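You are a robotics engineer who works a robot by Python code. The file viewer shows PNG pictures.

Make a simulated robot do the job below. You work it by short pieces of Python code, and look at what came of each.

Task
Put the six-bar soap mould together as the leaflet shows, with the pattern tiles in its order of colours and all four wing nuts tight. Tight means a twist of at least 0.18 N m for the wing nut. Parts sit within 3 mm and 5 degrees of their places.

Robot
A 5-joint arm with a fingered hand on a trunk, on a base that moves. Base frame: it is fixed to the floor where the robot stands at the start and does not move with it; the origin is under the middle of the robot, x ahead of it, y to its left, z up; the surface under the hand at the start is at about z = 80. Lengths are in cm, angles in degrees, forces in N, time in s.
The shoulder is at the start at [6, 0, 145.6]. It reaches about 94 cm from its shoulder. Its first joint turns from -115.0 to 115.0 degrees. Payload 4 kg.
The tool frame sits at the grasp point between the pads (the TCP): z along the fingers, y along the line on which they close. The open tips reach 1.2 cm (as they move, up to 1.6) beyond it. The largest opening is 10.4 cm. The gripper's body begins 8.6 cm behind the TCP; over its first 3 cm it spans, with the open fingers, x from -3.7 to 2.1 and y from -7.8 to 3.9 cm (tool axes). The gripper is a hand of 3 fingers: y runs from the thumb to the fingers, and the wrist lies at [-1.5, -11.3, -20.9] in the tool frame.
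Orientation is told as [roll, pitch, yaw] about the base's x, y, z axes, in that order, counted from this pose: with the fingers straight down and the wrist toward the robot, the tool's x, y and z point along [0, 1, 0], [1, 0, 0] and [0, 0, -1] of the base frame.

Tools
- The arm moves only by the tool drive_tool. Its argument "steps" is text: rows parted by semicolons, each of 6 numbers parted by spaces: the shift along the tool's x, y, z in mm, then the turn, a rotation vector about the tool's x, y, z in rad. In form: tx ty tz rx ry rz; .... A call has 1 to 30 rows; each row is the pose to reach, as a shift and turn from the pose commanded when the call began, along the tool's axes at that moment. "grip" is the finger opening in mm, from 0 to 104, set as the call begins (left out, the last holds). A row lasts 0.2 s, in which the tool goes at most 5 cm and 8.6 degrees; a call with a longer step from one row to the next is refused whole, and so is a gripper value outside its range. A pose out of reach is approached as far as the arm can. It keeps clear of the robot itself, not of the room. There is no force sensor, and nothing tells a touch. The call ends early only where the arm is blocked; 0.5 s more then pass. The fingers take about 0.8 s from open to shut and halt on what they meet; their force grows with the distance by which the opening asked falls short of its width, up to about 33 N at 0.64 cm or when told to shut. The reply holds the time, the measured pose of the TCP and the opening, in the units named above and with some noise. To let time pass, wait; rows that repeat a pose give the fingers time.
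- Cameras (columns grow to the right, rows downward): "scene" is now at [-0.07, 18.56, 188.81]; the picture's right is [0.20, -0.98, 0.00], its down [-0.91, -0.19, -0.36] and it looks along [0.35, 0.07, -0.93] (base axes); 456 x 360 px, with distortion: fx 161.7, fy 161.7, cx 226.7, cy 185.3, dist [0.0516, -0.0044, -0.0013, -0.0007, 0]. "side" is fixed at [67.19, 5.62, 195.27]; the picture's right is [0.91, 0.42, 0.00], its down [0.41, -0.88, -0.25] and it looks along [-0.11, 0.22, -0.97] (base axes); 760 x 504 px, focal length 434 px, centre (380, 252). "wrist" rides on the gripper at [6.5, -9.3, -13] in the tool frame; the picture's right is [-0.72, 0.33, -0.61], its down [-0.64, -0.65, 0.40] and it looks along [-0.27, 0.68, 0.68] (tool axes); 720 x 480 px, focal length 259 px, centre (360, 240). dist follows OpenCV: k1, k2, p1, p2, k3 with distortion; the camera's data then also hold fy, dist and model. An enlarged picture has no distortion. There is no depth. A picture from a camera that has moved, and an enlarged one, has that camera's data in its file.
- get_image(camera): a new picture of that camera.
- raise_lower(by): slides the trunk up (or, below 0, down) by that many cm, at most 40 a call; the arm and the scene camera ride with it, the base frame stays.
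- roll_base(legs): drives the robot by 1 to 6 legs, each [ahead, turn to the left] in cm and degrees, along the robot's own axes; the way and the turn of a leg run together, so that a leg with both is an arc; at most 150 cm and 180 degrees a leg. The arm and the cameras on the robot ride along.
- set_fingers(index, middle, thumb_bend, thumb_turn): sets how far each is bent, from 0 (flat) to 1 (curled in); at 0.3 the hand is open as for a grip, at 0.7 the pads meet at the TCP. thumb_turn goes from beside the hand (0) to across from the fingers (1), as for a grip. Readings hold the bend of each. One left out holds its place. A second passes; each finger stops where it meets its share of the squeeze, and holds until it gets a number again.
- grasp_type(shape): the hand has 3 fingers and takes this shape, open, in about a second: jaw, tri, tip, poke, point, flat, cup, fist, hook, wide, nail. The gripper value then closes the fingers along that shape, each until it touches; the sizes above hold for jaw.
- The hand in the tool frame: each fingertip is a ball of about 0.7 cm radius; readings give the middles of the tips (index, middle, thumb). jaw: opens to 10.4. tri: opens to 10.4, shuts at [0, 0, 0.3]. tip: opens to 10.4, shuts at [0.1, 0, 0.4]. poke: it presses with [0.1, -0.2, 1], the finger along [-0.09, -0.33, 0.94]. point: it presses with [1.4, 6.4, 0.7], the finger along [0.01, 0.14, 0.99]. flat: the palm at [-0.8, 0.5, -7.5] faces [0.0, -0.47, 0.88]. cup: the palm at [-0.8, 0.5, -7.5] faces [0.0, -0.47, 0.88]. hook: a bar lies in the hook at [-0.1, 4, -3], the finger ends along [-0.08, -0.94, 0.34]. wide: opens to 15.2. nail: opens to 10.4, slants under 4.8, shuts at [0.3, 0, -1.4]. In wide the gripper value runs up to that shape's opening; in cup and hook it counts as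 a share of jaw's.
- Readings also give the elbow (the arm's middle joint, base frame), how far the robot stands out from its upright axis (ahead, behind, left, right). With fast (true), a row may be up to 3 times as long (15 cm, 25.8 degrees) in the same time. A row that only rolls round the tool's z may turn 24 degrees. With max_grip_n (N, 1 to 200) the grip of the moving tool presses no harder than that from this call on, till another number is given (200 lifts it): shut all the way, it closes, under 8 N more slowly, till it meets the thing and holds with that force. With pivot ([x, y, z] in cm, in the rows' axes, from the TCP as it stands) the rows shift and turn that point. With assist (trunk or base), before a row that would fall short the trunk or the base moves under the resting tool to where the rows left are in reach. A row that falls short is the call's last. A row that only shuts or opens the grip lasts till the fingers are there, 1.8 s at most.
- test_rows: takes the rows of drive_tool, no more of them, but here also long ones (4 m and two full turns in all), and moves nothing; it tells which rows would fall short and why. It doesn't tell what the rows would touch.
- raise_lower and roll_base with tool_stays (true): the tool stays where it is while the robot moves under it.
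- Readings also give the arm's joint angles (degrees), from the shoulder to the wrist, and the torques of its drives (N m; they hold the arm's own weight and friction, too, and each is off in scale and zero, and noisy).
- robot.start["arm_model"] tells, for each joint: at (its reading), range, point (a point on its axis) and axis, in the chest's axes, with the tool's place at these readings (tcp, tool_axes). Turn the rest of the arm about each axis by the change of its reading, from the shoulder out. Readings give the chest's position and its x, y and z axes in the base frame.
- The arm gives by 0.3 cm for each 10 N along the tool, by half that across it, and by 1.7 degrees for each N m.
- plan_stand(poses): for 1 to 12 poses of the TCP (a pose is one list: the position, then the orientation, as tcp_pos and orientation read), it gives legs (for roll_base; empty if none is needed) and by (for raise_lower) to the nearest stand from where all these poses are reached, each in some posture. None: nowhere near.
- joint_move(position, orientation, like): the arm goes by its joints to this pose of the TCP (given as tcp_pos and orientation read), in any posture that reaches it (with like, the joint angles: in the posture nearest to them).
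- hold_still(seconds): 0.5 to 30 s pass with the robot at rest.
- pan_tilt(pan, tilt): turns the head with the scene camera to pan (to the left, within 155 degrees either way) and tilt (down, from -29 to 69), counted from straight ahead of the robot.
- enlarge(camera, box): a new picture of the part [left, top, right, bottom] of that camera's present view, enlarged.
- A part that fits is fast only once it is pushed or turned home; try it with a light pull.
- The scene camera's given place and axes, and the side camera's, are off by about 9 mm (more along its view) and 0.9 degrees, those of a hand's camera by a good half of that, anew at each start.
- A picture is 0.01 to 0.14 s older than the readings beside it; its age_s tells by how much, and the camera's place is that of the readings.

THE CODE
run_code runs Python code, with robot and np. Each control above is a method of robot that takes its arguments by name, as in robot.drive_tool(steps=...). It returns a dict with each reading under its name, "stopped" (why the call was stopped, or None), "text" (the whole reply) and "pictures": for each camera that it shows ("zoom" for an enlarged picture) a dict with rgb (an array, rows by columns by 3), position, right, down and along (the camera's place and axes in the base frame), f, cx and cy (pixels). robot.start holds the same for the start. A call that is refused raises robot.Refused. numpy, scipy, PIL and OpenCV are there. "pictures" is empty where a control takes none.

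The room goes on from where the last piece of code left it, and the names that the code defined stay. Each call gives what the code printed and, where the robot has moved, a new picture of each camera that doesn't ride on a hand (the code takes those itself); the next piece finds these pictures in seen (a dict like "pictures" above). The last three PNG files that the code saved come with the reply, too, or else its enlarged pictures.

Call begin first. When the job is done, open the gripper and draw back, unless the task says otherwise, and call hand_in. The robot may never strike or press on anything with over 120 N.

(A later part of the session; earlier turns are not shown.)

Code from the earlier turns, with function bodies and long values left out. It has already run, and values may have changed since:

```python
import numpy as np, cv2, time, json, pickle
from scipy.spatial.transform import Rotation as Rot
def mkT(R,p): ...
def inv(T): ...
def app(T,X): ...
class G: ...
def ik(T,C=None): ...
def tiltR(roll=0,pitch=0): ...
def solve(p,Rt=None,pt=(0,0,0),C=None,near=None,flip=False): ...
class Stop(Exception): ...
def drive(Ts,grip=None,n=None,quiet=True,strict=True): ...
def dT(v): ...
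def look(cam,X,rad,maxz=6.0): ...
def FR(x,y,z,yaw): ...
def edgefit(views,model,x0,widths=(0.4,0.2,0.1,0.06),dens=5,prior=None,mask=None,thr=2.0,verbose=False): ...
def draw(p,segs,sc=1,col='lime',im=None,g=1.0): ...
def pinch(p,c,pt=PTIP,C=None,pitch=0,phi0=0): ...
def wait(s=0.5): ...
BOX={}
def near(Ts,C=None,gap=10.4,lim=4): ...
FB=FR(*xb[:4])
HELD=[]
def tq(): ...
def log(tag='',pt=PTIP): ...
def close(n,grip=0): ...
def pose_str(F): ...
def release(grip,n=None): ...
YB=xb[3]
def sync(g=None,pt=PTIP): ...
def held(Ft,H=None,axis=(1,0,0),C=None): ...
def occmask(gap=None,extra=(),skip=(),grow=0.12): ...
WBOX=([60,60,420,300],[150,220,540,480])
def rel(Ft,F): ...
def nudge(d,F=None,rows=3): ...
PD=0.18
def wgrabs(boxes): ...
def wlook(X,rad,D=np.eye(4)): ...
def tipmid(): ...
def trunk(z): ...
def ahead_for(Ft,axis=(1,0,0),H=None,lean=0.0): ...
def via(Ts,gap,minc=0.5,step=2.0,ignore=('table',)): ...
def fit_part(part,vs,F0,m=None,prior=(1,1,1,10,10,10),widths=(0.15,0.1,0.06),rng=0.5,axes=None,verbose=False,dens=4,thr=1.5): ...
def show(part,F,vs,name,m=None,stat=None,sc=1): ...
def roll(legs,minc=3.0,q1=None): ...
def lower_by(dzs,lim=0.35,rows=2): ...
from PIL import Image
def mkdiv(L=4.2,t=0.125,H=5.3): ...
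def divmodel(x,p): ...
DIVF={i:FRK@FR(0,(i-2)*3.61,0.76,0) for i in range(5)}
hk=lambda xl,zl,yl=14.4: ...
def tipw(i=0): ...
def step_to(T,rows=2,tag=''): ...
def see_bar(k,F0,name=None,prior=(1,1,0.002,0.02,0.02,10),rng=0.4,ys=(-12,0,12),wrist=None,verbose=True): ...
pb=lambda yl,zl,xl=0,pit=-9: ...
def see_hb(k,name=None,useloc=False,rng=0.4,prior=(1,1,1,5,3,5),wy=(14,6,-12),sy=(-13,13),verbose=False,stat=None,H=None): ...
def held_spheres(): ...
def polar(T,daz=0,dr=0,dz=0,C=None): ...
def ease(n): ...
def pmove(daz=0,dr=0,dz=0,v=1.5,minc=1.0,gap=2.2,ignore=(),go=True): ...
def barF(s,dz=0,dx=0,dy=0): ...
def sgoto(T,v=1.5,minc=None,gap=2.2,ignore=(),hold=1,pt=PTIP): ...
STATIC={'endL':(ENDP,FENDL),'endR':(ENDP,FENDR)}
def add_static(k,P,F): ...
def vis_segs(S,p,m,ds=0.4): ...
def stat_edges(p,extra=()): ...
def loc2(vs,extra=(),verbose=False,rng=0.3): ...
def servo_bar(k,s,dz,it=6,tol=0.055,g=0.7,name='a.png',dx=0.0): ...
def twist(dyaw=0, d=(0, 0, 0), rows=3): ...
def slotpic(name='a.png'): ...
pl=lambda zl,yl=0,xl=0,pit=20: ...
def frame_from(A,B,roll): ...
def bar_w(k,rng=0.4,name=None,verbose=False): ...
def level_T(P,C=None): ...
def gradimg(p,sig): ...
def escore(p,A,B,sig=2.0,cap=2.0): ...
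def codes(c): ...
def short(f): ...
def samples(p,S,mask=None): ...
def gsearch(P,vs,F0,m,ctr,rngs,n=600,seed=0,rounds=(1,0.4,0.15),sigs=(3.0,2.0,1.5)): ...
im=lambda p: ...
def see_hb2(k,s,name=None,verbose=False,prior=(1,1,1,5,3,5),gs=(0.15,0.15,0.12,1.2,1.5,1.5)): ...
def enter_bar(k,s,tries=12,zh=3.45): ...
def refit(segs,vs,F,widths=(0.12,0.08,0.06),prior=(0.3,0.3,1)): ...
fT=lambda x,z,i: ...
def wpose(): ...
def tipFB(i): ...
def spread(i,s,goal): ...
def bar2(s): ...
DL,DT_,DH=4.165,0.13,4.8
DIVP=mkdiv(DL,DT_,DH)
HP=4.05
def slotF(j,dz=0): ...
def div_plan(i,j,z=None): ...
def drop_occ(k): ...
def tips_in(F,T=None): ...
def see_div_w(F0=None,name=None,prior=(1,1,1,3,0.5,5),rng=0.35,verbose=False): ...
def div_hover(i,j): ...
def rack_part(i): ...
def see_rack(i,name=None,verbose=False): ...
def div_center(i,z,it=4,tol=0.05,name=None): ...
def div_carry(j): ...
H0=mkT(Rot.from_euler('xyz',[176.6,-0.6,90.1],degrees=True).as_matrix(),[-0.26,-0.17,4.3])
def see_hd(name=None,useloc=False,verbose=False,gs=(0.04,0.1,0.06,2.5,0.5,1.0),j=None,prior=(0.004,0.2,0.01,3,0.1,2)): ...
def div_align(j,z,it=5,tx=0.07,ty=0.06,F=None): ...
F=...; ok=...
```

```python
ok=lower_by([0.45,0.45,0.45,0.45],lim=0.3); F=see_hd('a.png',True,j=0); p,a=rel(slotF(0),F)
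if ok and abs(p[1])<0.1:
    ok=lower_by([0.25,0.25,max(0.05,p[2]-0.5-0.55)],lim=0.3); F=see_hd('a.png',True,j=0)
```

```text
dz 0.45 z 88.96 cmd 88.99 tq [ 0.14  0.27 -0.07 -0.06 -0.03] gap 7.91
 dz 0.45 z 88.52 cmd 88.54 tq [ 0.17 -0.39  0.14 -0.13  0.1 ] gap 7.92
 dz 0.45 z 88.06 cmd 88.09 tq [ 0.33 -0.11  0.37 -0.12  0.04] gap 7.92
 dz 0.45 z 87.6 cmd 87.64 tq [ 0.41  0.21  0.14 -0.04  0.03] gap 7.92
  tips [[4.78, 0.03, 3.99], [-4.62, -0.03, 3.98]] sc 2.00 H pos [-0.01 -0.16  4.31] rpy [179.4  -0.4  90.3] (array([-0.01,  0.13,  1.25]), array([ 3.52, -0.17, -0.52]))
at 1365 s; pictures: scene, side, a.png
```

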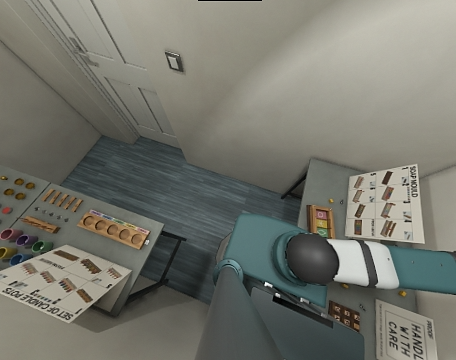

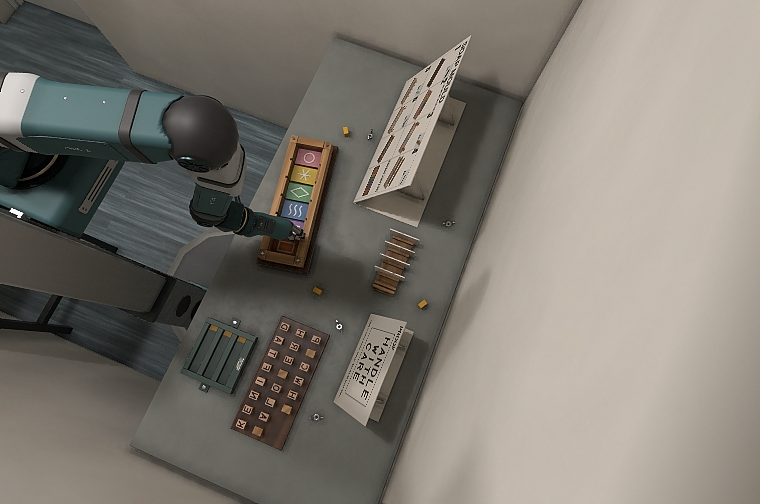

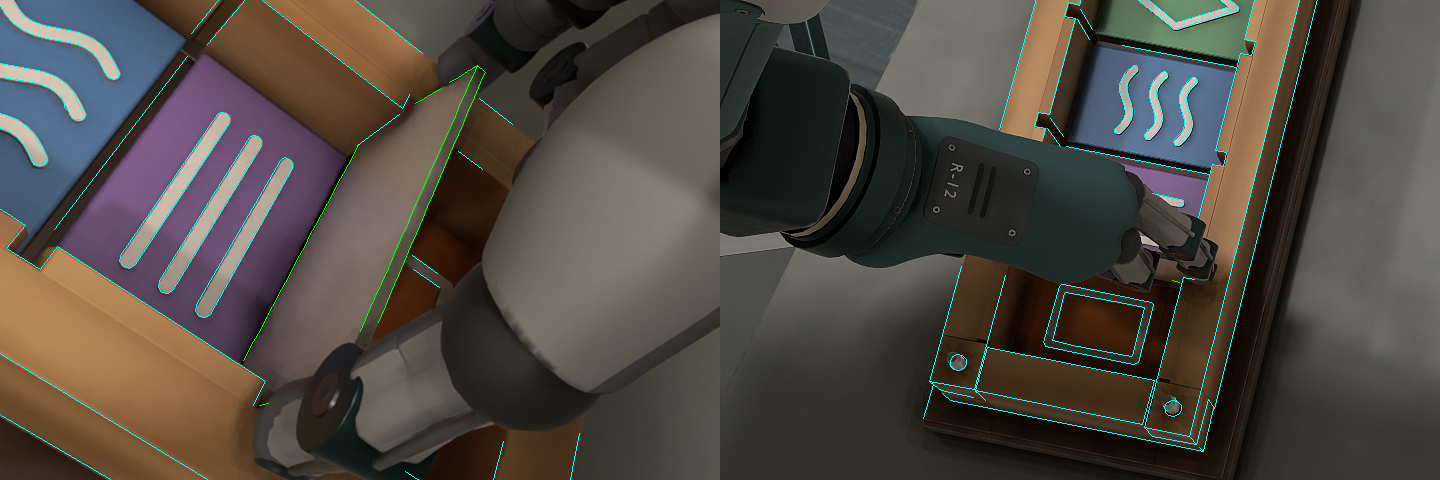

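```python
nudge([0,-0.08,0]); F=see_hd('a.png',True,j=0); p,a=rel(slotF(0),F)
ok=lower_by([0.22,0.22,max(0.05,p[2]-0.44-0.55)],lim=0.3); F=see_hd('a.png',True,j=0)
```

```text
tips [[4.77, 0.02, 3.98], [-4.63, -0.05, 3.97]] sc 2.00 H pos [ 0.03 -0.15  4.3 ] rpy [179.7  -0.4  90.4] (array([0.  , 0.14, 1.28]), array([ 3.81, -0.17, -0.57]))
 dz 0.22 z 87.25 cmd 87.42 tq [-0.17  0.8   0.17  0.2  -0.08] gap 7.92
 dz 0.22 z 87.28 cmd 87.2 tq [-0.23  1.34  0.64  0.21 -0.05] gap 7.92
 dz 0.2873328613095316 z 87.05 cmd 86.91 tq [ 0.76  2.47  0.47  0.36 -0.05] gap 7.96
contact
  tips [[4.71, 0.16, 3.98], [-4.69, 0.09, 3.9]] sc 2.00 H pos [-0.18 -0.12  4.26] rpy [178.7  -0.8  90.4] (array([ 0.05, -0.1 ,  0.71]), array([ 2.8 ,  0.14, -0.51]))
at 1367 s; pictures: scene, side, a.png
```

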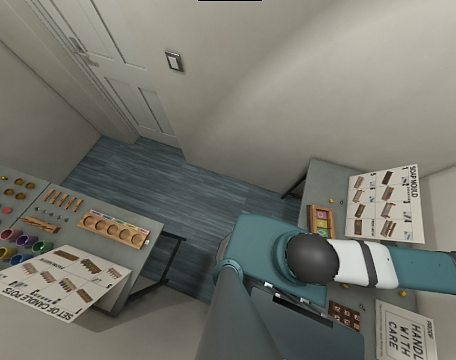

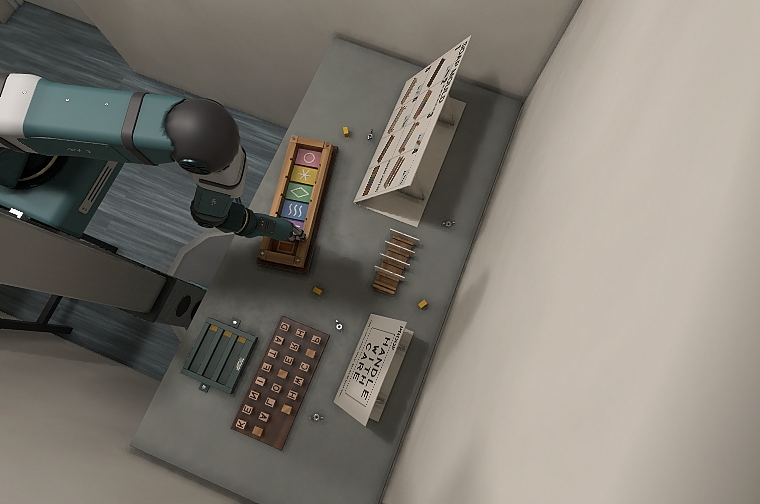

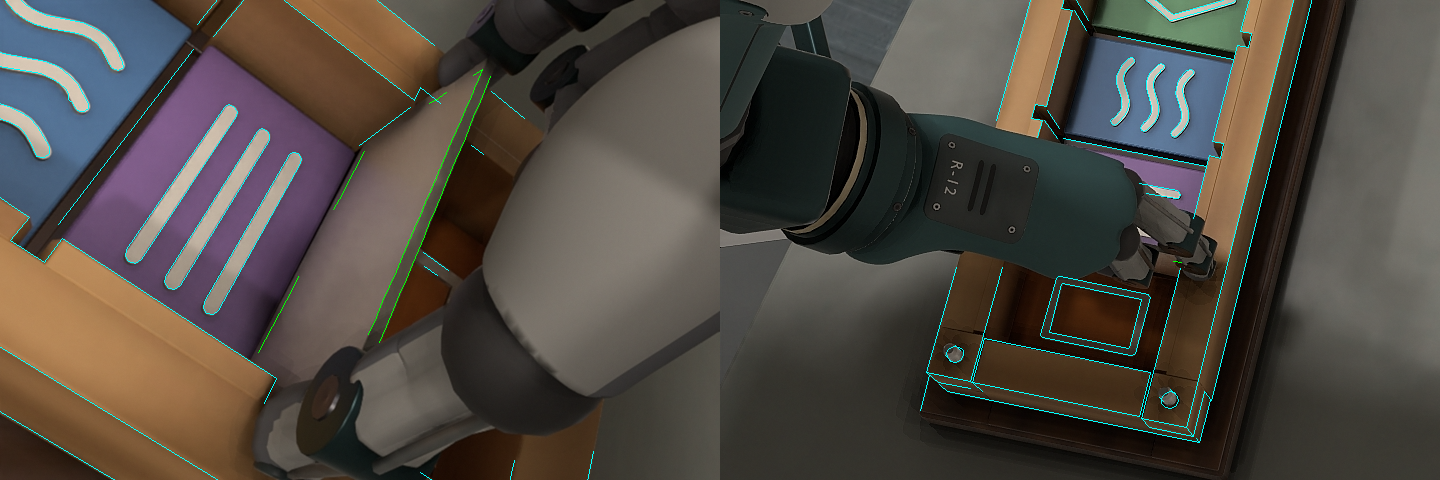

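```python
nudge([0,0,0.45]); nudge([0,0.15,0]); print(tq()); F=see_hd(None,True,j=0)
print('tips in slot',tips_in(slotF(0),G.Tv).tolist())
D=G.Tv@inv(G.Tp); ims=[]
for X in ([3.4,0,1.2],[-2.5,0,1.2]):
    w=wlook(app(slotF(0),X),2.2,D); ims.append(np.array(draw(w,stat_edges(w,DIVP.occ(F)),col='cyan',im=draw(w,DIVP.vis(F,w,occmask()),g=0.6))))
Image.fromarray(np.hstack(ims)).save('a.png')
```

```text
[ -1.81 -11.13   0.66  -0.47   0.08]
  tips [[4.75, 0.05, 3.92], [-4.65, 0.07, 3.92]] sc 2.00 H pos [-0.21 -0.12  4.24] rpy [177.3  -0.3  89.9] (array([0.01, 0.04, 1.1 ]), array([ 1.23, -0.34,  0.4 ]))
tips in slot [[4.73, 0.04, 5.05], [-4.67, -0.01, 5.0]]
at 1368 s; pictures: scene, side, a.png
```

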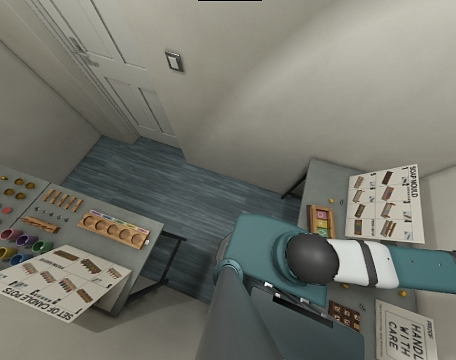

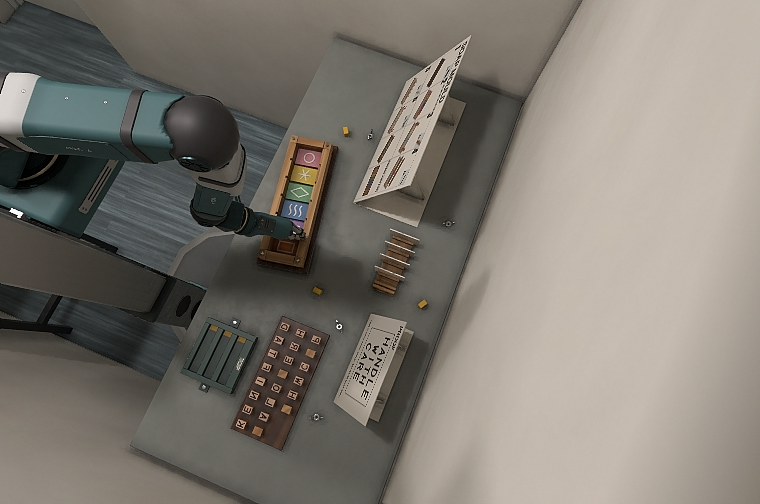

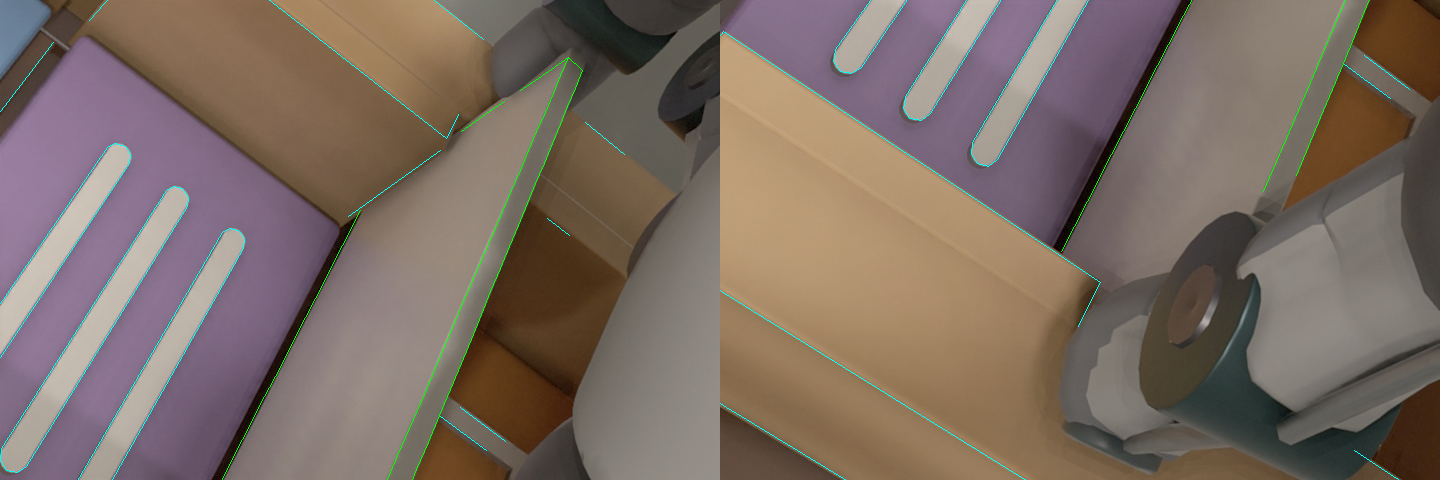

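```python
ok=lower_by([0.22,0.2,0.15],lim=0.3); F=see_hd('a.png',True,j=0); print('tips in slot',tips_in(slotF(0),G.Tv).tolist())
```

```text
dz 0.22 z 87.14 cmd 87.14 tq [ 0.11 -0.11  0.4  -0.07  0.02] gap 7.96
 dz 0.2 z 86.87 cmd 86.94 tq [ 0.8   0.34 -0.57 -0.06 -0.02] gap 7.96
 dz 0.15 z 86.72 cmd 86.79 tq [ 0.37 -0.34 -0.01  0.14 -0.01] gap 7.96
  tips [[4.77, 0.1, 4.01], [-4.63, 0.1, 3.98]] sc 2.00 H pos [-0.31 -0.15  4.31] rpy [176.6  -0.5  90. ] (array([-0.04, -0.06,  0.5 ]), array([ 0.55, -0.15,  0.32]))
tips in slot [[4.72, 0.03, 4.52], [-4.68, -0.02, 4.47]]
at 1370 s; pictures: scene, side, a.png
```

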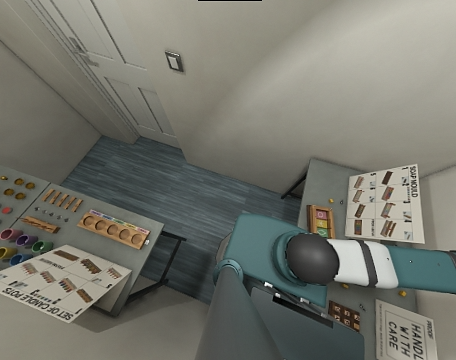

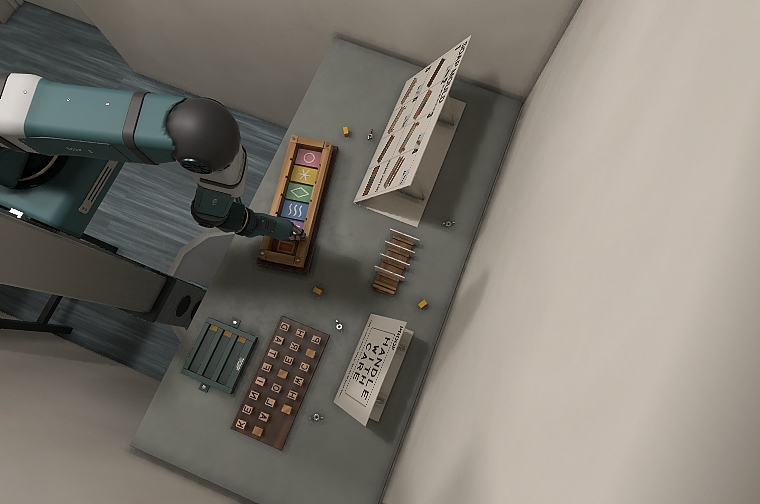

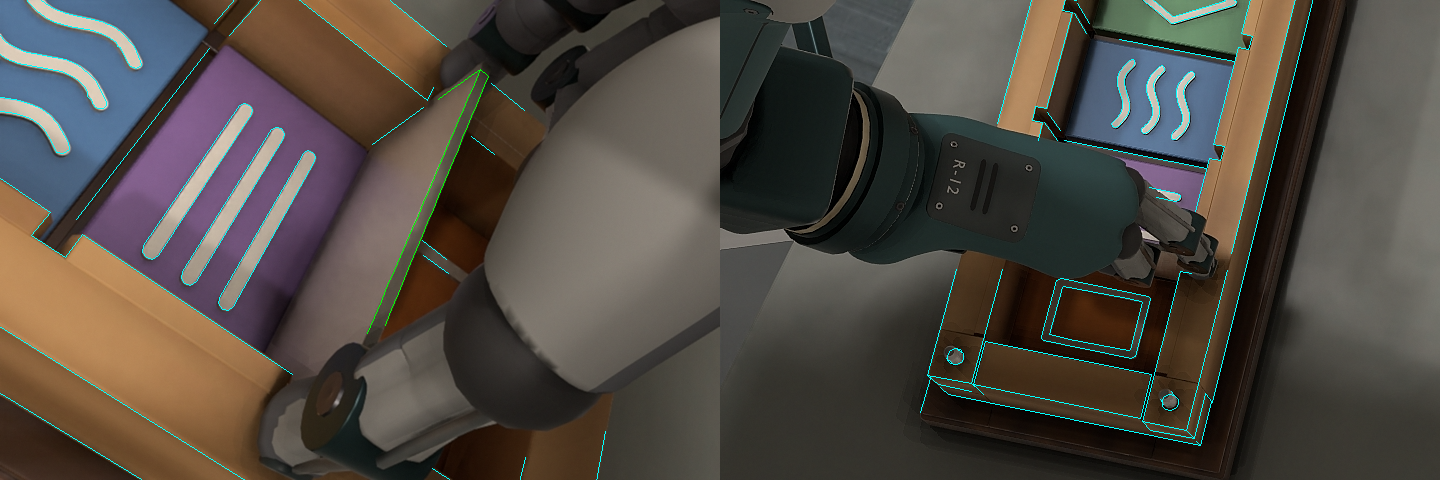

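```python
DIVIN={}
def div_release(j):
    drive([G.Tc]*2,n=1.5); release(96); HELD[:]=[]; pmove(dz=4.5,v=1.2,minc=-1,gap=9.6)
    return div_check(j)
def div_check(j,name='a.png'):
    v0=wgrabs(WBOX[:1]); F0=slotF(j); ys=(j-2)*5.296; vs=[wlook(app(FB,[0,ys+1.5,2.5]),6.5),wlook(app(FB,[0,min(ys+9,13),2.5]),7)]
    drop_occ('din%d'%j); STATIC.pop('din%d'%j,None)
    D=loc2(vs,DIVP.occ(F0)); G.Tv=D@G.Tp; ws=[wlook(app(F0,[0,0,3.5]),5.2,D),look('side',app(F0,[0,0,3]),6)]; m=occmask()
    F=gsearch(DIVP,ws,F0@FR(0,0,0.25,0),m,(0,0,0),(0.15,0.15,0.55,3,1,1),n=600,sigs=(2,1.5,1))
    F=fit_part(DIVP,ws,F,m,prior=(1,0.05,1,3,2,2),rng=0.02,widths=(0.06,0.04),verbose=True,dens=6); show(DIVP,F,ws,name,m)
    print('seat',rel(F0,F),'top corners z',np.round(app(inv(FB)@F,np.array([[-DL,0,DH],[DL,0,DH]]))[:,2],2)); DIVIN[j]=F
    add_static('din%d'%j,DIVP,F); BOX['din%d'%j]=(F,[-4.2,-0.2,0],[4.2,0.2,4.85]); return F
F=div_release(0)
```

```text
pmove {'base': 3.9, 'tiles': 3.3, 'barN': 0.3, 'barF': 0.3}
n 157 med 0.0095 inl 0.99
seat (array([0.07, 0.02, 0.28]), array([-0.04,  0.43,  0.09])) top corners z [5.11 5.05]
at 1375 s; pictures: scene, side, a.png
```

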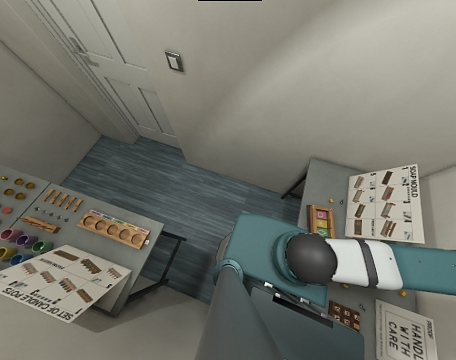

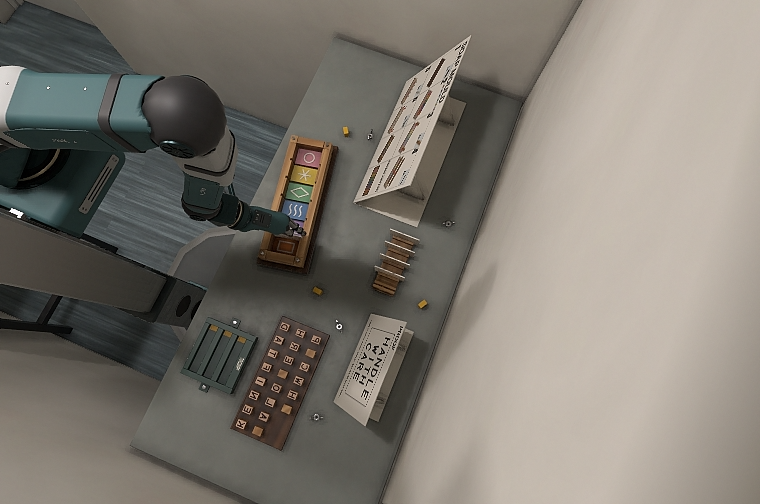

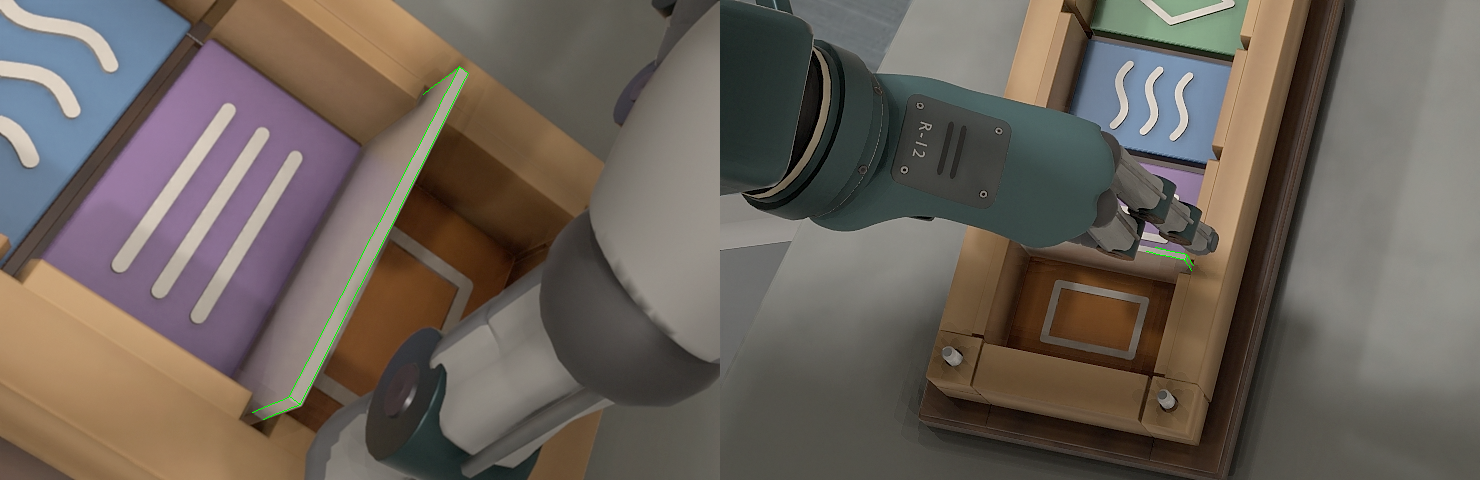

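```python
def loc_view(X,rad,extra=(),ys=None):
    v0=wgrabs(WBOX[:1]); yc=app(inv(FB),X)[1]; vs=[wlook(X,7.0),wlook(app(FB,[0,np.clip(yc+7,-13,13),2.5]),7)]
    D=loc2(vs,extra); G.Tv=D@G.Tp; return wlook(X,rad,D)
drop_occ('din0'); STATIC.pop('din0',None); F0=DIVIN[0]; views=[]
for P_,c_ in (([2,-17.5,8.5],YB+6),([6,-5,8.5],YB+14)):
    T=pinch(app(FB,P_),c_); print(G.phi); sgoto(T,v=2.5,minc=1.0,gap=9.6,hold=2); w=loc_view(app(F0,[0,0,4]),5.2,DIVP.occ(F0)); w['m']=occmask(); views.append(w)
pmove(dz=4,dr=14,v=2.5); s=look('side',app(F0,[0,0,3]),6); s['m']=occmask(); views.append(s)
S={id(p):[(app(inv(F0),a),app(inv(F0),b)) for a,b in DIVP.vis(F0,p,p['m'])] for p in views}
x=edgefit(views,lambda x,p:[(app(F0@dT(x),a),app(F0@dT(x),b)) for a,b in S[id(p)]],np.zeros(6),widths=(0.15,0.1,0.06,0.04),dens=6,prior=(1,0.05,1,3,2,2),verbose=True)
F=F0@dT(x); print(rel(slotF(0),F),np.round(app(inv(FB)@F,np.array([[-DL,0,DH],[DL,0,DH]]))[:,2],2))
Image.fromarray(np.hstack([np.array(draw(p,DIVP.vis(F,p,p['m'])))[:480,60:660] for p in views])).save('a.png')
```

```text
-7.6412276233453085
sgoto {'studNR': 2.6}
-0.693740086802955
sgoto {'studNR': 2.8, 'din0': 2.7}
pmove {'leaf': 2.0}
n 313 med 0.0079 inl 0.96
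(array([0.13, 0.02, 0.24]), array([ 0.11, -0.31,  0.29])) [5.02 5.07]
at 1381 s; pictures: scene, side, a.png
```

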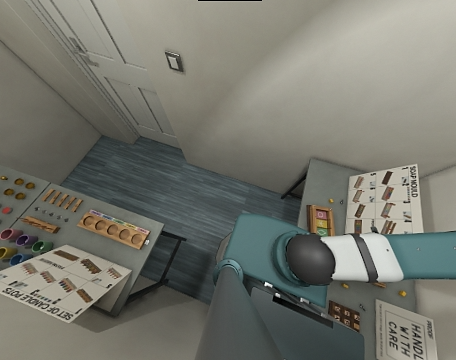

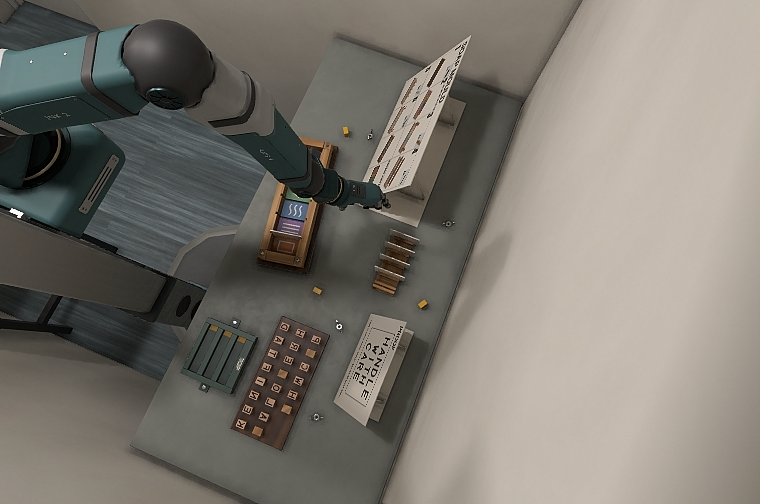

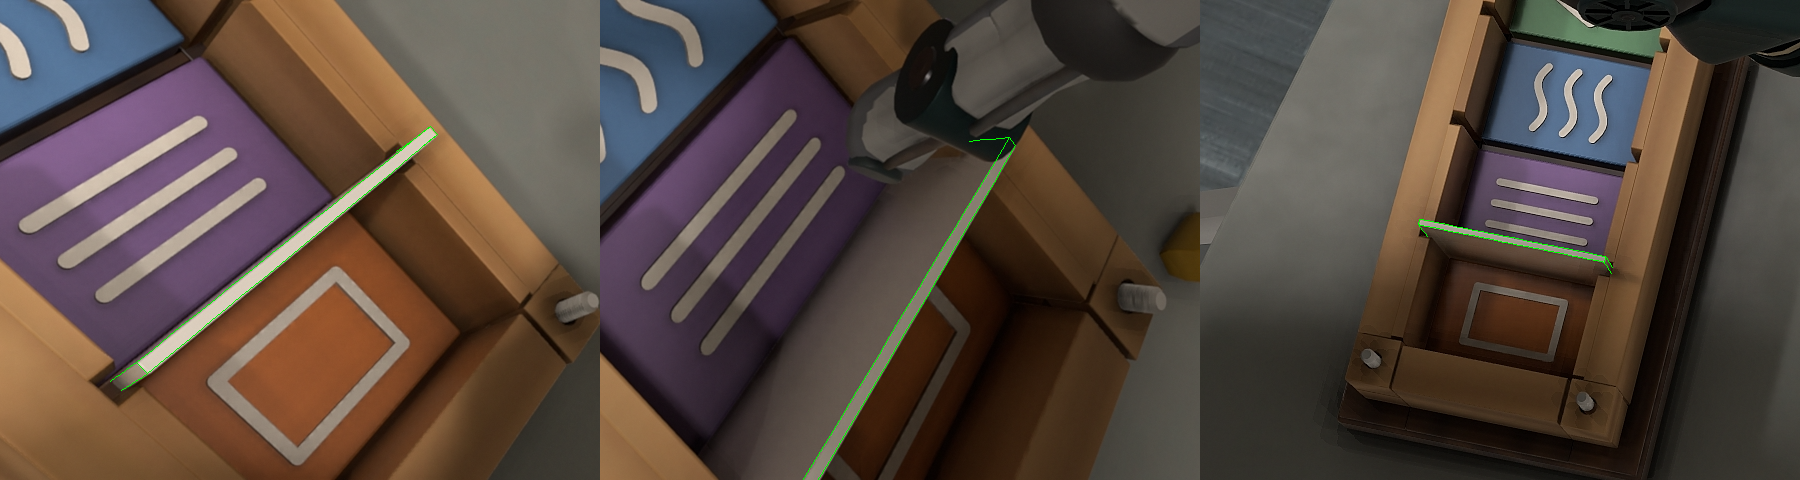

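```python
DIVIN[0]=F; add_static('din0',DIVP,F)
pmove(dr=-12,v=2.5); zv=[]
for P_,c_ in (([2,-7,7.5],YB+4),([-2,-7.5,7.5],YB+8)):
    T=pinch(app(FB,P_),c_); sgoto(T,v=2.5,minc=1.0,gap=9.6,hold=2); loc_view(app(FB,[0,0,1]),5); D=G.Tv@inv(G.Tp)
    zv.append(wlook(app(FB,[3.8,0,0.2]),1.0,D))
ims=[]
for p in zv:
    im=draw(p,[(app(FB,[3.776,-0.128,0.03]),app(FB,[3.776,0.128,0.03])),(app(FB,[4.34,-0.3,0.03]),app(FB,[4.34,0.17,0.03]))],g=0.45); ims.append(np.array(im))
Image.fromarray(np.hstack(ims)).save('a.png'); print(PD)
```

```text
pmove {'leaf': 2.3}
sgoto {}
sgoto {}
0.18
at 1387 s; pictures: scene, side, a.png
```

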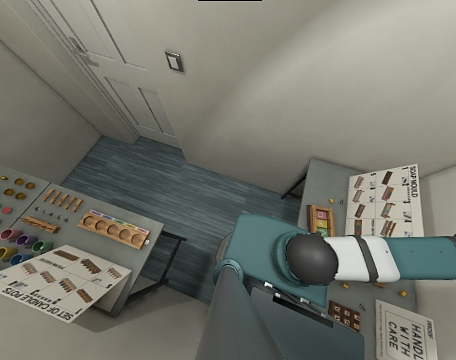

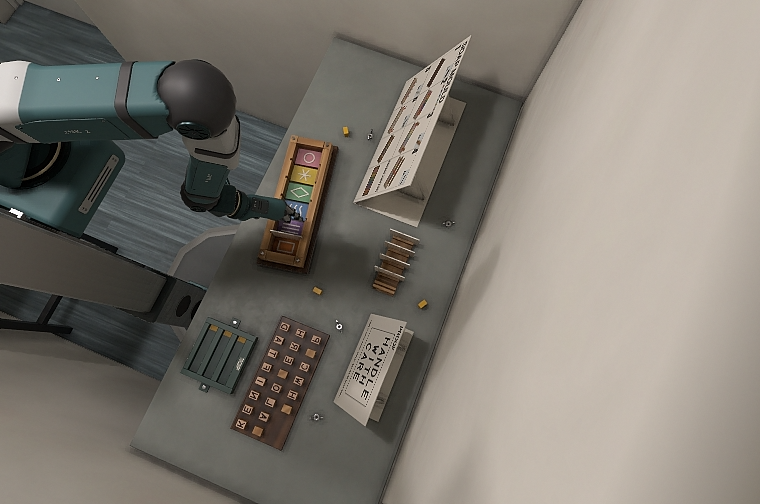

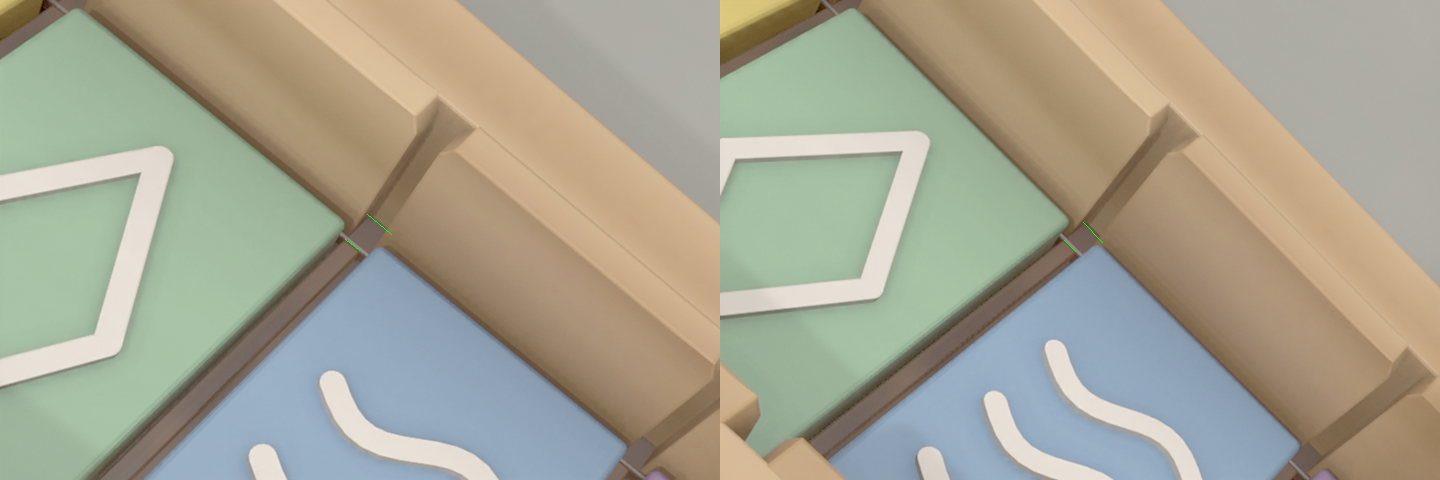

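```python
def div_pick(i,j):
    d=div_plan(i,j); roll([[d,0]]); trunk(140)
    if abs(div_plan(i,j))>1.3: roll([[div_plan(i,j),0]])
    BOX.pop('div%d'%i,None); drop_occ('div%d_'%i)
    fd=lambda z: pinch(app(DIVF[i],[0,0,z]),3.55)
    drive([G.Tc],grip=96,n=20); via([fd(11),fd(7)],gap=9.6,step=2.5); sync(); sgoto(fd(6),v=1.0,hold=2)
    F,ok=div_center(i,5.9,it=3,tol=0.12)
    F,ok=div_center(i,HP+0.03,it=6,name='a.png')
    if not ok: raise Stop('not centred')
    G.H0=inv(G.Tp)@F; close(3); log('closed')
    if not 7.6<G.r['finger_gap']<8.8: raise Stop('bad pinch')
    G.H0[1,3]+=tipmid()-app(G.H0,[0,0,HP])[1]
    pmove(dz=2.0,v=0.6,minc=-1,gap=8.3); F=see_hd('a.png',verbose=True,gs=(0.08,0.1,0.15,2.5,0.8,1.0),prior=(0.02,0.5,0.1,3,0.5,2)); G.H0=G.H.copy(); return F
pmove(dz=3,minc=1,gap=9.6); F=div_pick(1,1); F=div_carry(1)
```

```text
pmove {'barN': 3.8, 'barF': 3.4}
legs [[7.8, 0.0]] margins {'right': 10.4, 'left': 39.9, 'table': 3.6, 't2': 25.3, 'leg': 10.5} q1 68 arm {'barN': 6.2, 'barF': 6.1, 'din0': 6.3}
base [-0.15 13.74 93.4 ]
via {}
  tips [[5.49, 0.06, 5.76], [-5.62, 0.08, 6.0]] yaw -0.1 sc 1.94 [-0.02 -0.1   0.12]
  tips [[5.49, 0.06, 5.76], [-5.62, 0.07, 5.99]] yaw -0.05 sc 1.94 [-0.02 -0.1   0.12]
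  tips [[5.53, -0.1, 4.06], [-5.58, -0.08, 4.31]] yaw -0.1 sc 1.96 [-0.07 -0.04  0.2 ]
  tips [[5.51, 0.0, 4.06], [-5.6, 0.02, 4.3]] yaw -0.1 sc 1.95 [-0.04 -0.06  0.18]
closed pt [60.44 27.36 85.1 ] err [-0.05  0.01  0.07] [ 0.11  0.1  -0.05] gap 8.45 tq [ -1.42 -15.46  -3.05  -0.49   0.03] tips [-0.02  4.84  0.34 -0.85 -0.31 -5.35 -0.03 -4.73  0.42]
pmove {'rack': 2.9, 'div2': 2.5}
n 176 med 0.0027 inl 1.0
  tips [[4.82, 0.03, 4.08], [-4.75, -0.0, 4.07]] sc 1.98 H pos [-0.06  0.04  4.45] rpy [179.6   0.4  90.1] 
pmove {'rack': 1.2, 'div2': 2.8, 'table': 3.1}
sgoto {}
lean 1.234889099893605
n 877 med 0.0192 inl 0.95
n 175 med 0.0042 inl 1.0
  tips [[4.85, 0.03, 4.08], [-4.73, 0.03, 4.17]] sc 1.99 H pos [-0.05  0.01  4.43] rpy [180.    0.2  90. ] (array([0.02, 0.01, 4.63]), array([ 1.68,  0.06, -0.03]))
at 1409 s; pictures: scene, side, a.png
```

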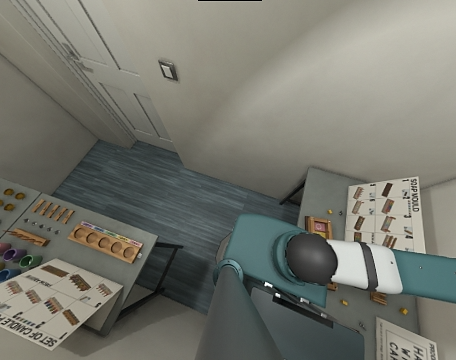

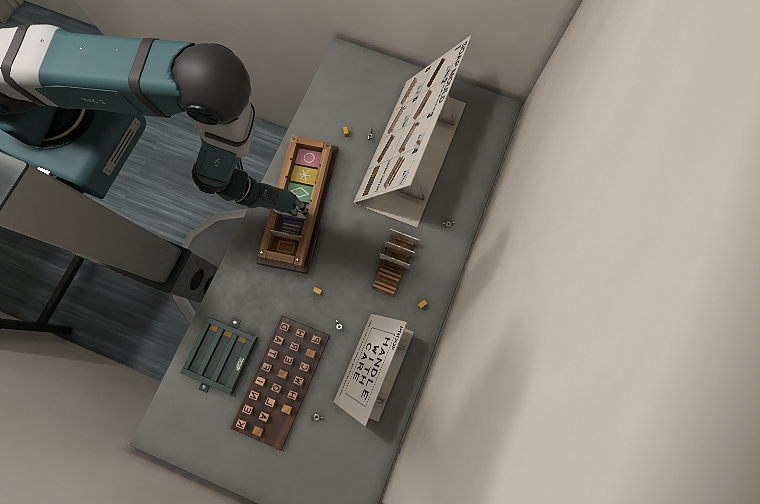

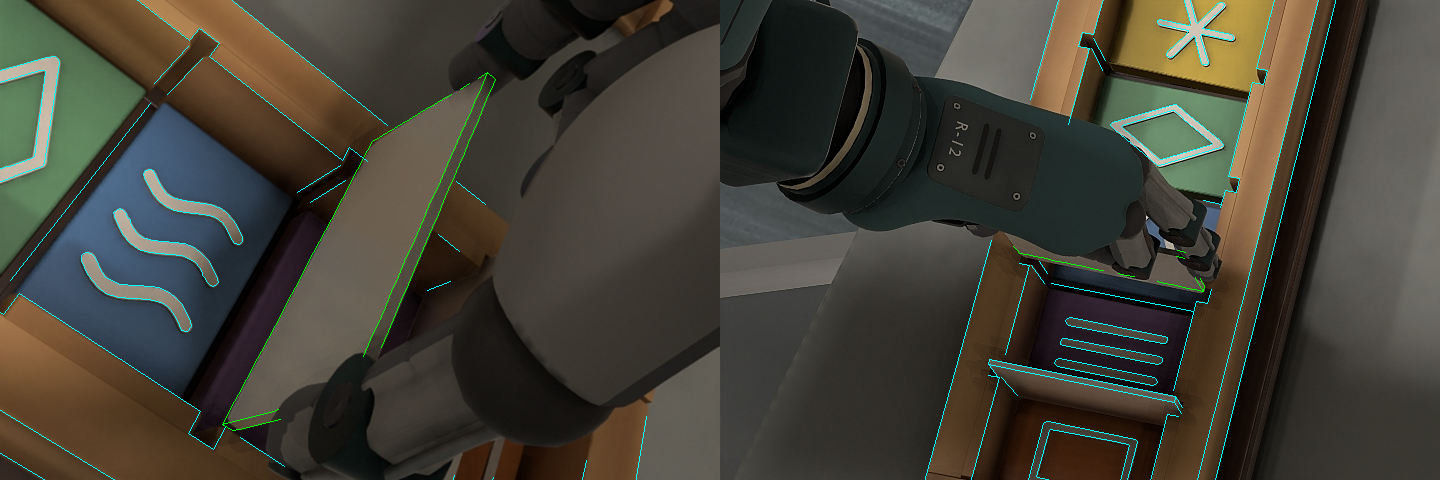

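```python
def div_insert(j,F):
    F,ok=div_align(j,4.15,F=F,it=6)
    if not ok: raise Stop('not aligned')
    if not lower_by([0.25,0.2,0.2,0.25],lim=0.3): raise Stop('contact at groove mouth')
    F=see_hd('a.png',True,j=j); p,a=rel(slotF(j),F)
    if p[2]>3.5 or abs(a[1])>1.5 or abs(a[0])>5: raise Stop('not in')
    nudge([-p[0]*0.5,-tips_in(slotF(j),G.Tv)[:,1].mean()*0.5,0],rows=1)
    if not lower_by([(p[2]-1.5)/4]*4,lim=0.3): raise Stop('contact in groove')
    for tr in range(3):
        for n_ in range(3):
            F=see_hd('a.png',True,j=j); p,a=rel(slotF(j),F); t=tips_in(slotF(j),G.Tv); e=0.5*(p[1]+t[:,1].mean()); print('  e',round(e,2),t.tolist())
            if abs(e)<0.06 or n_==2: break
            nudge([0,-e*0.8,0])
        dz=t[:,2].mean()-4.55
        if lower_by([dz/4]*4,lim=0.3): break
        nudge([0,0,0.6])
    else: raise Stop('stuck on tile')
    F=see_hd('a.png',True,j=j); print(tips_in(slotF(j),G.Tv).tolist())
    return div_release(j)
F=div_insert(1,F)
```

```text
tips [[4.83, 0.01, 4.03], [-4.75, 0.04, 4.17]] sc 2.00 H pos [-0.05  0.04  4.41] rpy [179.8   0.5  89.8] (array([ 0.01, -0.02,  4.18]), array([ 1.48, -0.39,  0.08]))
 dz 0.25 z 90.3 cmd 90.43 tq [ 0.53 -0.08 -0.26 -0.11  0.02] gap 8.18
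 dz 0.2 z 90.16 cmd 90.23 tq [-0.16 -0.01  0.5   0.05  0.04] gap 8.31
 dz 0.2 z 89.88 cmd 90.03 tq [-0.16 -0.17  0.46 -0.06 -0.01] gap 8.42
 dz 0.25 z 89.76 cmd 89.78 tq [ 0.04  0.07 -0.1  -0.08  0.  ] gap 8.42
  tips [[4.81, 0.05, 4.13], [-4.69, 0.03, 4.06]] sc 2.00 H pos [0.02 0.04 4.47] rpy [-179.5    0.    90.6] (array([-0.08,  0.04,  3.29]), array([ 2.16,  0.09, -0.7 ]))
 dz 0.44856076645565324 z 89.35 cmd 89.33 tq [ 0.08  0.13  0.26 -0.01 -0.09] gap 8.42
 dz 0.44856076645565324 z 88.89 cmd 88.88 tq [ 0.3   0.18  0.5   0.03 -0.12] gap 8.42
 dz 0.44856076645565324 z 88.43 cmd 88.43 tq [-0.02  0.17 -0.59  0.04 -0.13] gap 8.42
 dz 0.44856076645565324 z 88.13 cmd 87.99 tq [-0.36 -0.11  0.04  0.01 -0.05] gap 8.26
  tips [[4.83, 0.04, 4.09], [-4.66, 0.07, 4.23]] sc 2.00 H pos [-0.05  0.02  4.44] rpy [179.9   0.1  90.2] (array([0.02, 0.12, 1.65]), array([ 1.66,  0.13, -0.15]))
  e 0.08 [[4.86, 0.02, 5.72], [-4.63, 0.08, 5.89]]
  tips [[4.81, 0.03, 4.08], [-4.68, 0.1, 4.28]] sc 2.00 H pos [-0.01  0.06  4.45] rpy [-179.4    0.4   90. ] (array([-0.02,  0.12,  1.62]), array([ 2.36, -0.22,  0.01]))
  e 0.07 [[4.77, -0.01, 5.72], [-4.72, 0.04, 5.88]]
  tips [[4.84, 0.04, 4.11], [-4.65, 0.06, 4.3]] sc 2.00 H pos [0.14 0.03 4.48] rpy [-177.5    0.4   90.3] (array([-0.01,  0.12,  1.57]), array([ 4.09, -0.23, -0.41]))
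  e -0.0 [[4.81, -0.16, 5.69], [-4.68, -0.09, 5.85]]
 dz 0.30499999999999994 z 87.71 cmd 87.68 tq [ 0.83 -0.16  0.78 -0.09  0.08] gap 8.06
 dz 0.30499999999999994 z 87.38 cmd 87.38 tq [ 0.4  -0.28  0.64  0.14  0.07] gap 8.05
 dz 0.30499999999999994 z 87.19 cmd 87.07 tq [0.86 0.5  0.   0.12 0.01] gap 8.07
 dz 0.30499999999999994 z 86.85 cmd 86.77 tq [0.93 0.57 0.01 0.21 0.04] gap 8.07
  tips [[4.83, 0.08, 4.0], [-4.81, 0.01, 4.13]] sc 1.18 H pos [-0.22  0.07  4.4 ] rpy [178.1   0.8  90.1] (array([ 0.04, -0.24,  0.44]), array([-0.2 , -0.65, -0.16]))
[[4.83, -0.16, 4.49], [-4.81, -0.2, 4.51]]
pmove {'base': 3.9, 'tiles': 3.3, 'barN': 0.3, 'barF': 0.2, 'din0': 3.8}
n 208 med 0.0062 inl 0.86
seat (array([ 0.07, -0.15,  0.78]), array([ 1.68, -1.28, -0.02])) top corners z [5.48 5.67]
at 1423 s; pictures: scene, side, a.png
```

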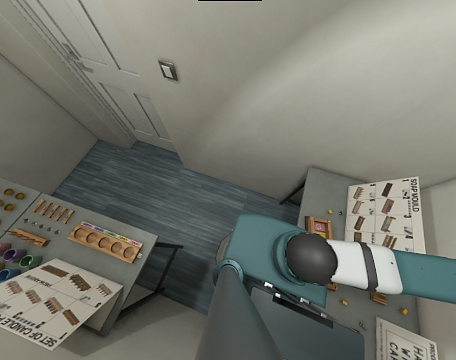

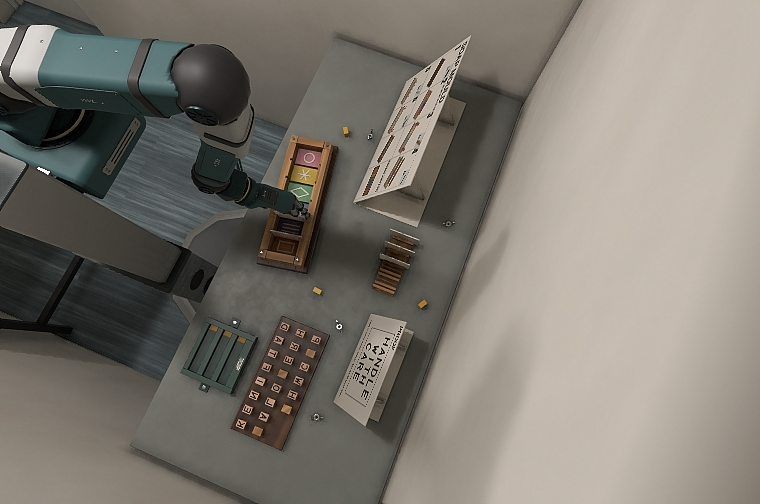

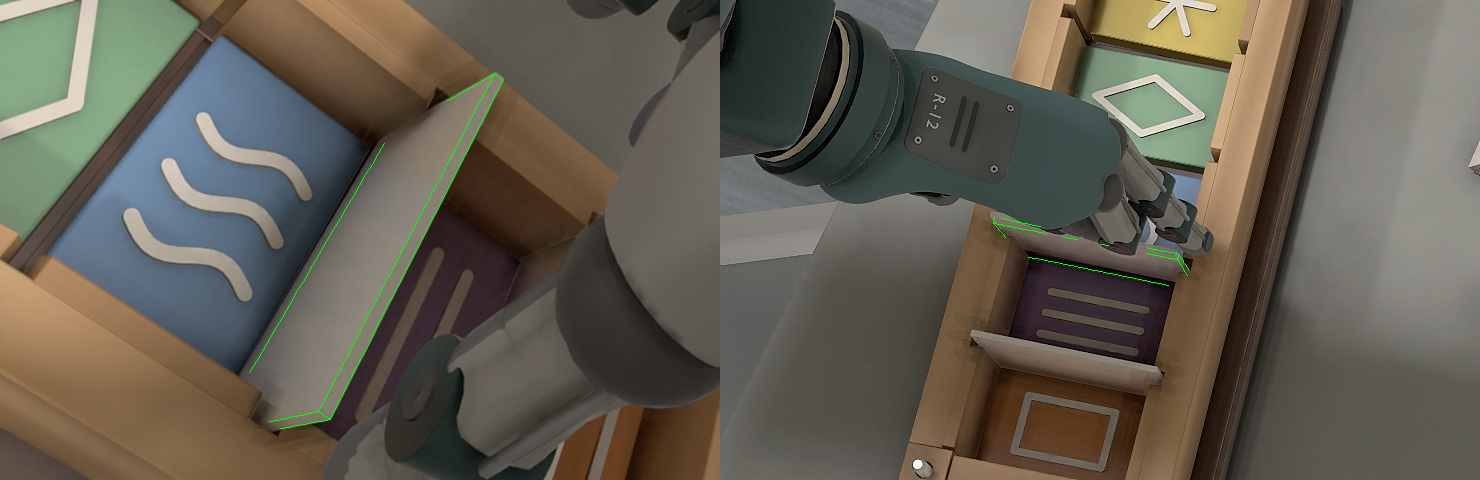

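```python
drive([G.Tc],grip=75,n=20); wait(0.5); tp=np.array(G.r['fingertips']); print(tp)
fI=lambda y,z: solve(app(FB,[-4.77,y,z]),tiltR(0,0),pt=tp[0])
T=fI(18.9,2.75); print(np.round(ik(T)),near([T],gap=7.5,lim=2))
via([fI(19.3,10),fI(19.3,6.5)],gap=7.5); sync(); sgoto(fI(19.1,2.75),v=1.2,hold=2)
def tipFB2(i,X):
    loc_view(app(FB,X),4); return app(inv(FB)@G.Tv,np.array(G.r['fingertips'][i]))
def barN_now():
    sv=[look('side',app(FB,[-3,y,2]),7) for y in (-11,0)]; P,F=STATIC['barN']; mk=occmask(skip=['barN0','barN1'])
    return refit(lambda p:P.vis(F,p,mk),sv,F,prior=(1,1,3),widths=(0.15,0.1,0.06))
p=app(inv(FB),tipw(0)); print('tip',p,rel(FB,barN_now()))
nudge([0,18.68-p[1],0]); t0=np.array(tq())
for j in range(6):
    nudge([0,-0.08,0]); Fn=barN_now(); pb_=rel(FB,Fn)[0]; d=np.array(tq())-t0; print(' tip',np.round(app(inv(FB),tipw(0)),2),np.round(d,2),pb_)
    if pb_[1]<-0.03 or abs(d[3])>0.6: break
nudge([0,0.6,0]); sgoto(fI(19.3,9.5)); add_static('barN',STATIC['barN'][0],barN_now()); print(rel(FB,STATIC['barN'][1]))
sgoto(pinch(app(slotF(1),[0,0,9.3]),YB),v=2.5,minc=0.8,gap=7.5,hold=2); F=div_check(1)
```

```text
[[ 0.02  4.43  0.41]
 [-0.93 -0.38 -4.75]
 [-0.04 -4.49  0.28]]
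[ 37.  84. 121. -62.  -0.] {'studNL': 0.2, 'endL': 0.5, 'barN': 0.4}
via {'studNL': 2.0, 'endL': 2.7, 'barN': 2.6}
tip [-4.89 18.89  2.67] (array([-4.77,  0.07,  0.05]), array([ 0.03, -0.68,  0.01]))
 tip [-4.81 18.79  2.74] [-0.32  0.25 -0.07 -0.06  0.07] [-4.77  0.07  0.05]
 tip [-4.68 18.63  2.85] [-0.16  0.16  0.19 -0.08  0.05] [-4.77  0.07  0.05]
 tip [-4.64 18.6   2.85] [-0.35  0.35 -0.6  -0.01  0.11] [-4.77  0.07  0.05]
 tip [-4.84 18.7   2.68] [ 0.29  0.01  0.24 -0.06  0.02] [-4.77  0.07  0.05]
 tip [-4.78 18.63  2.57] [-0.08  1.03 -0.1   0.03 -0.05] [-4.77  0.04  0.05]
 tip [-4.7  18.41  2.75] [ 0.22  0.58 -0.06  0.    0.06] [-4.77 -0.03  0.05]
(array([-4.77, -0.03,  0.05]), array([ 0.03, -0.68,  0.01]))
sgoto {'din1': 2.9}
n 203 med 0.0072 inl 0.95
seat (array([-0.04,  0.05,  0.67]), array([ 2.47, -0.29,  0.87])) top corners z [5.44 5.48]
at 1442 s; pictures: scene, side, a.png
```

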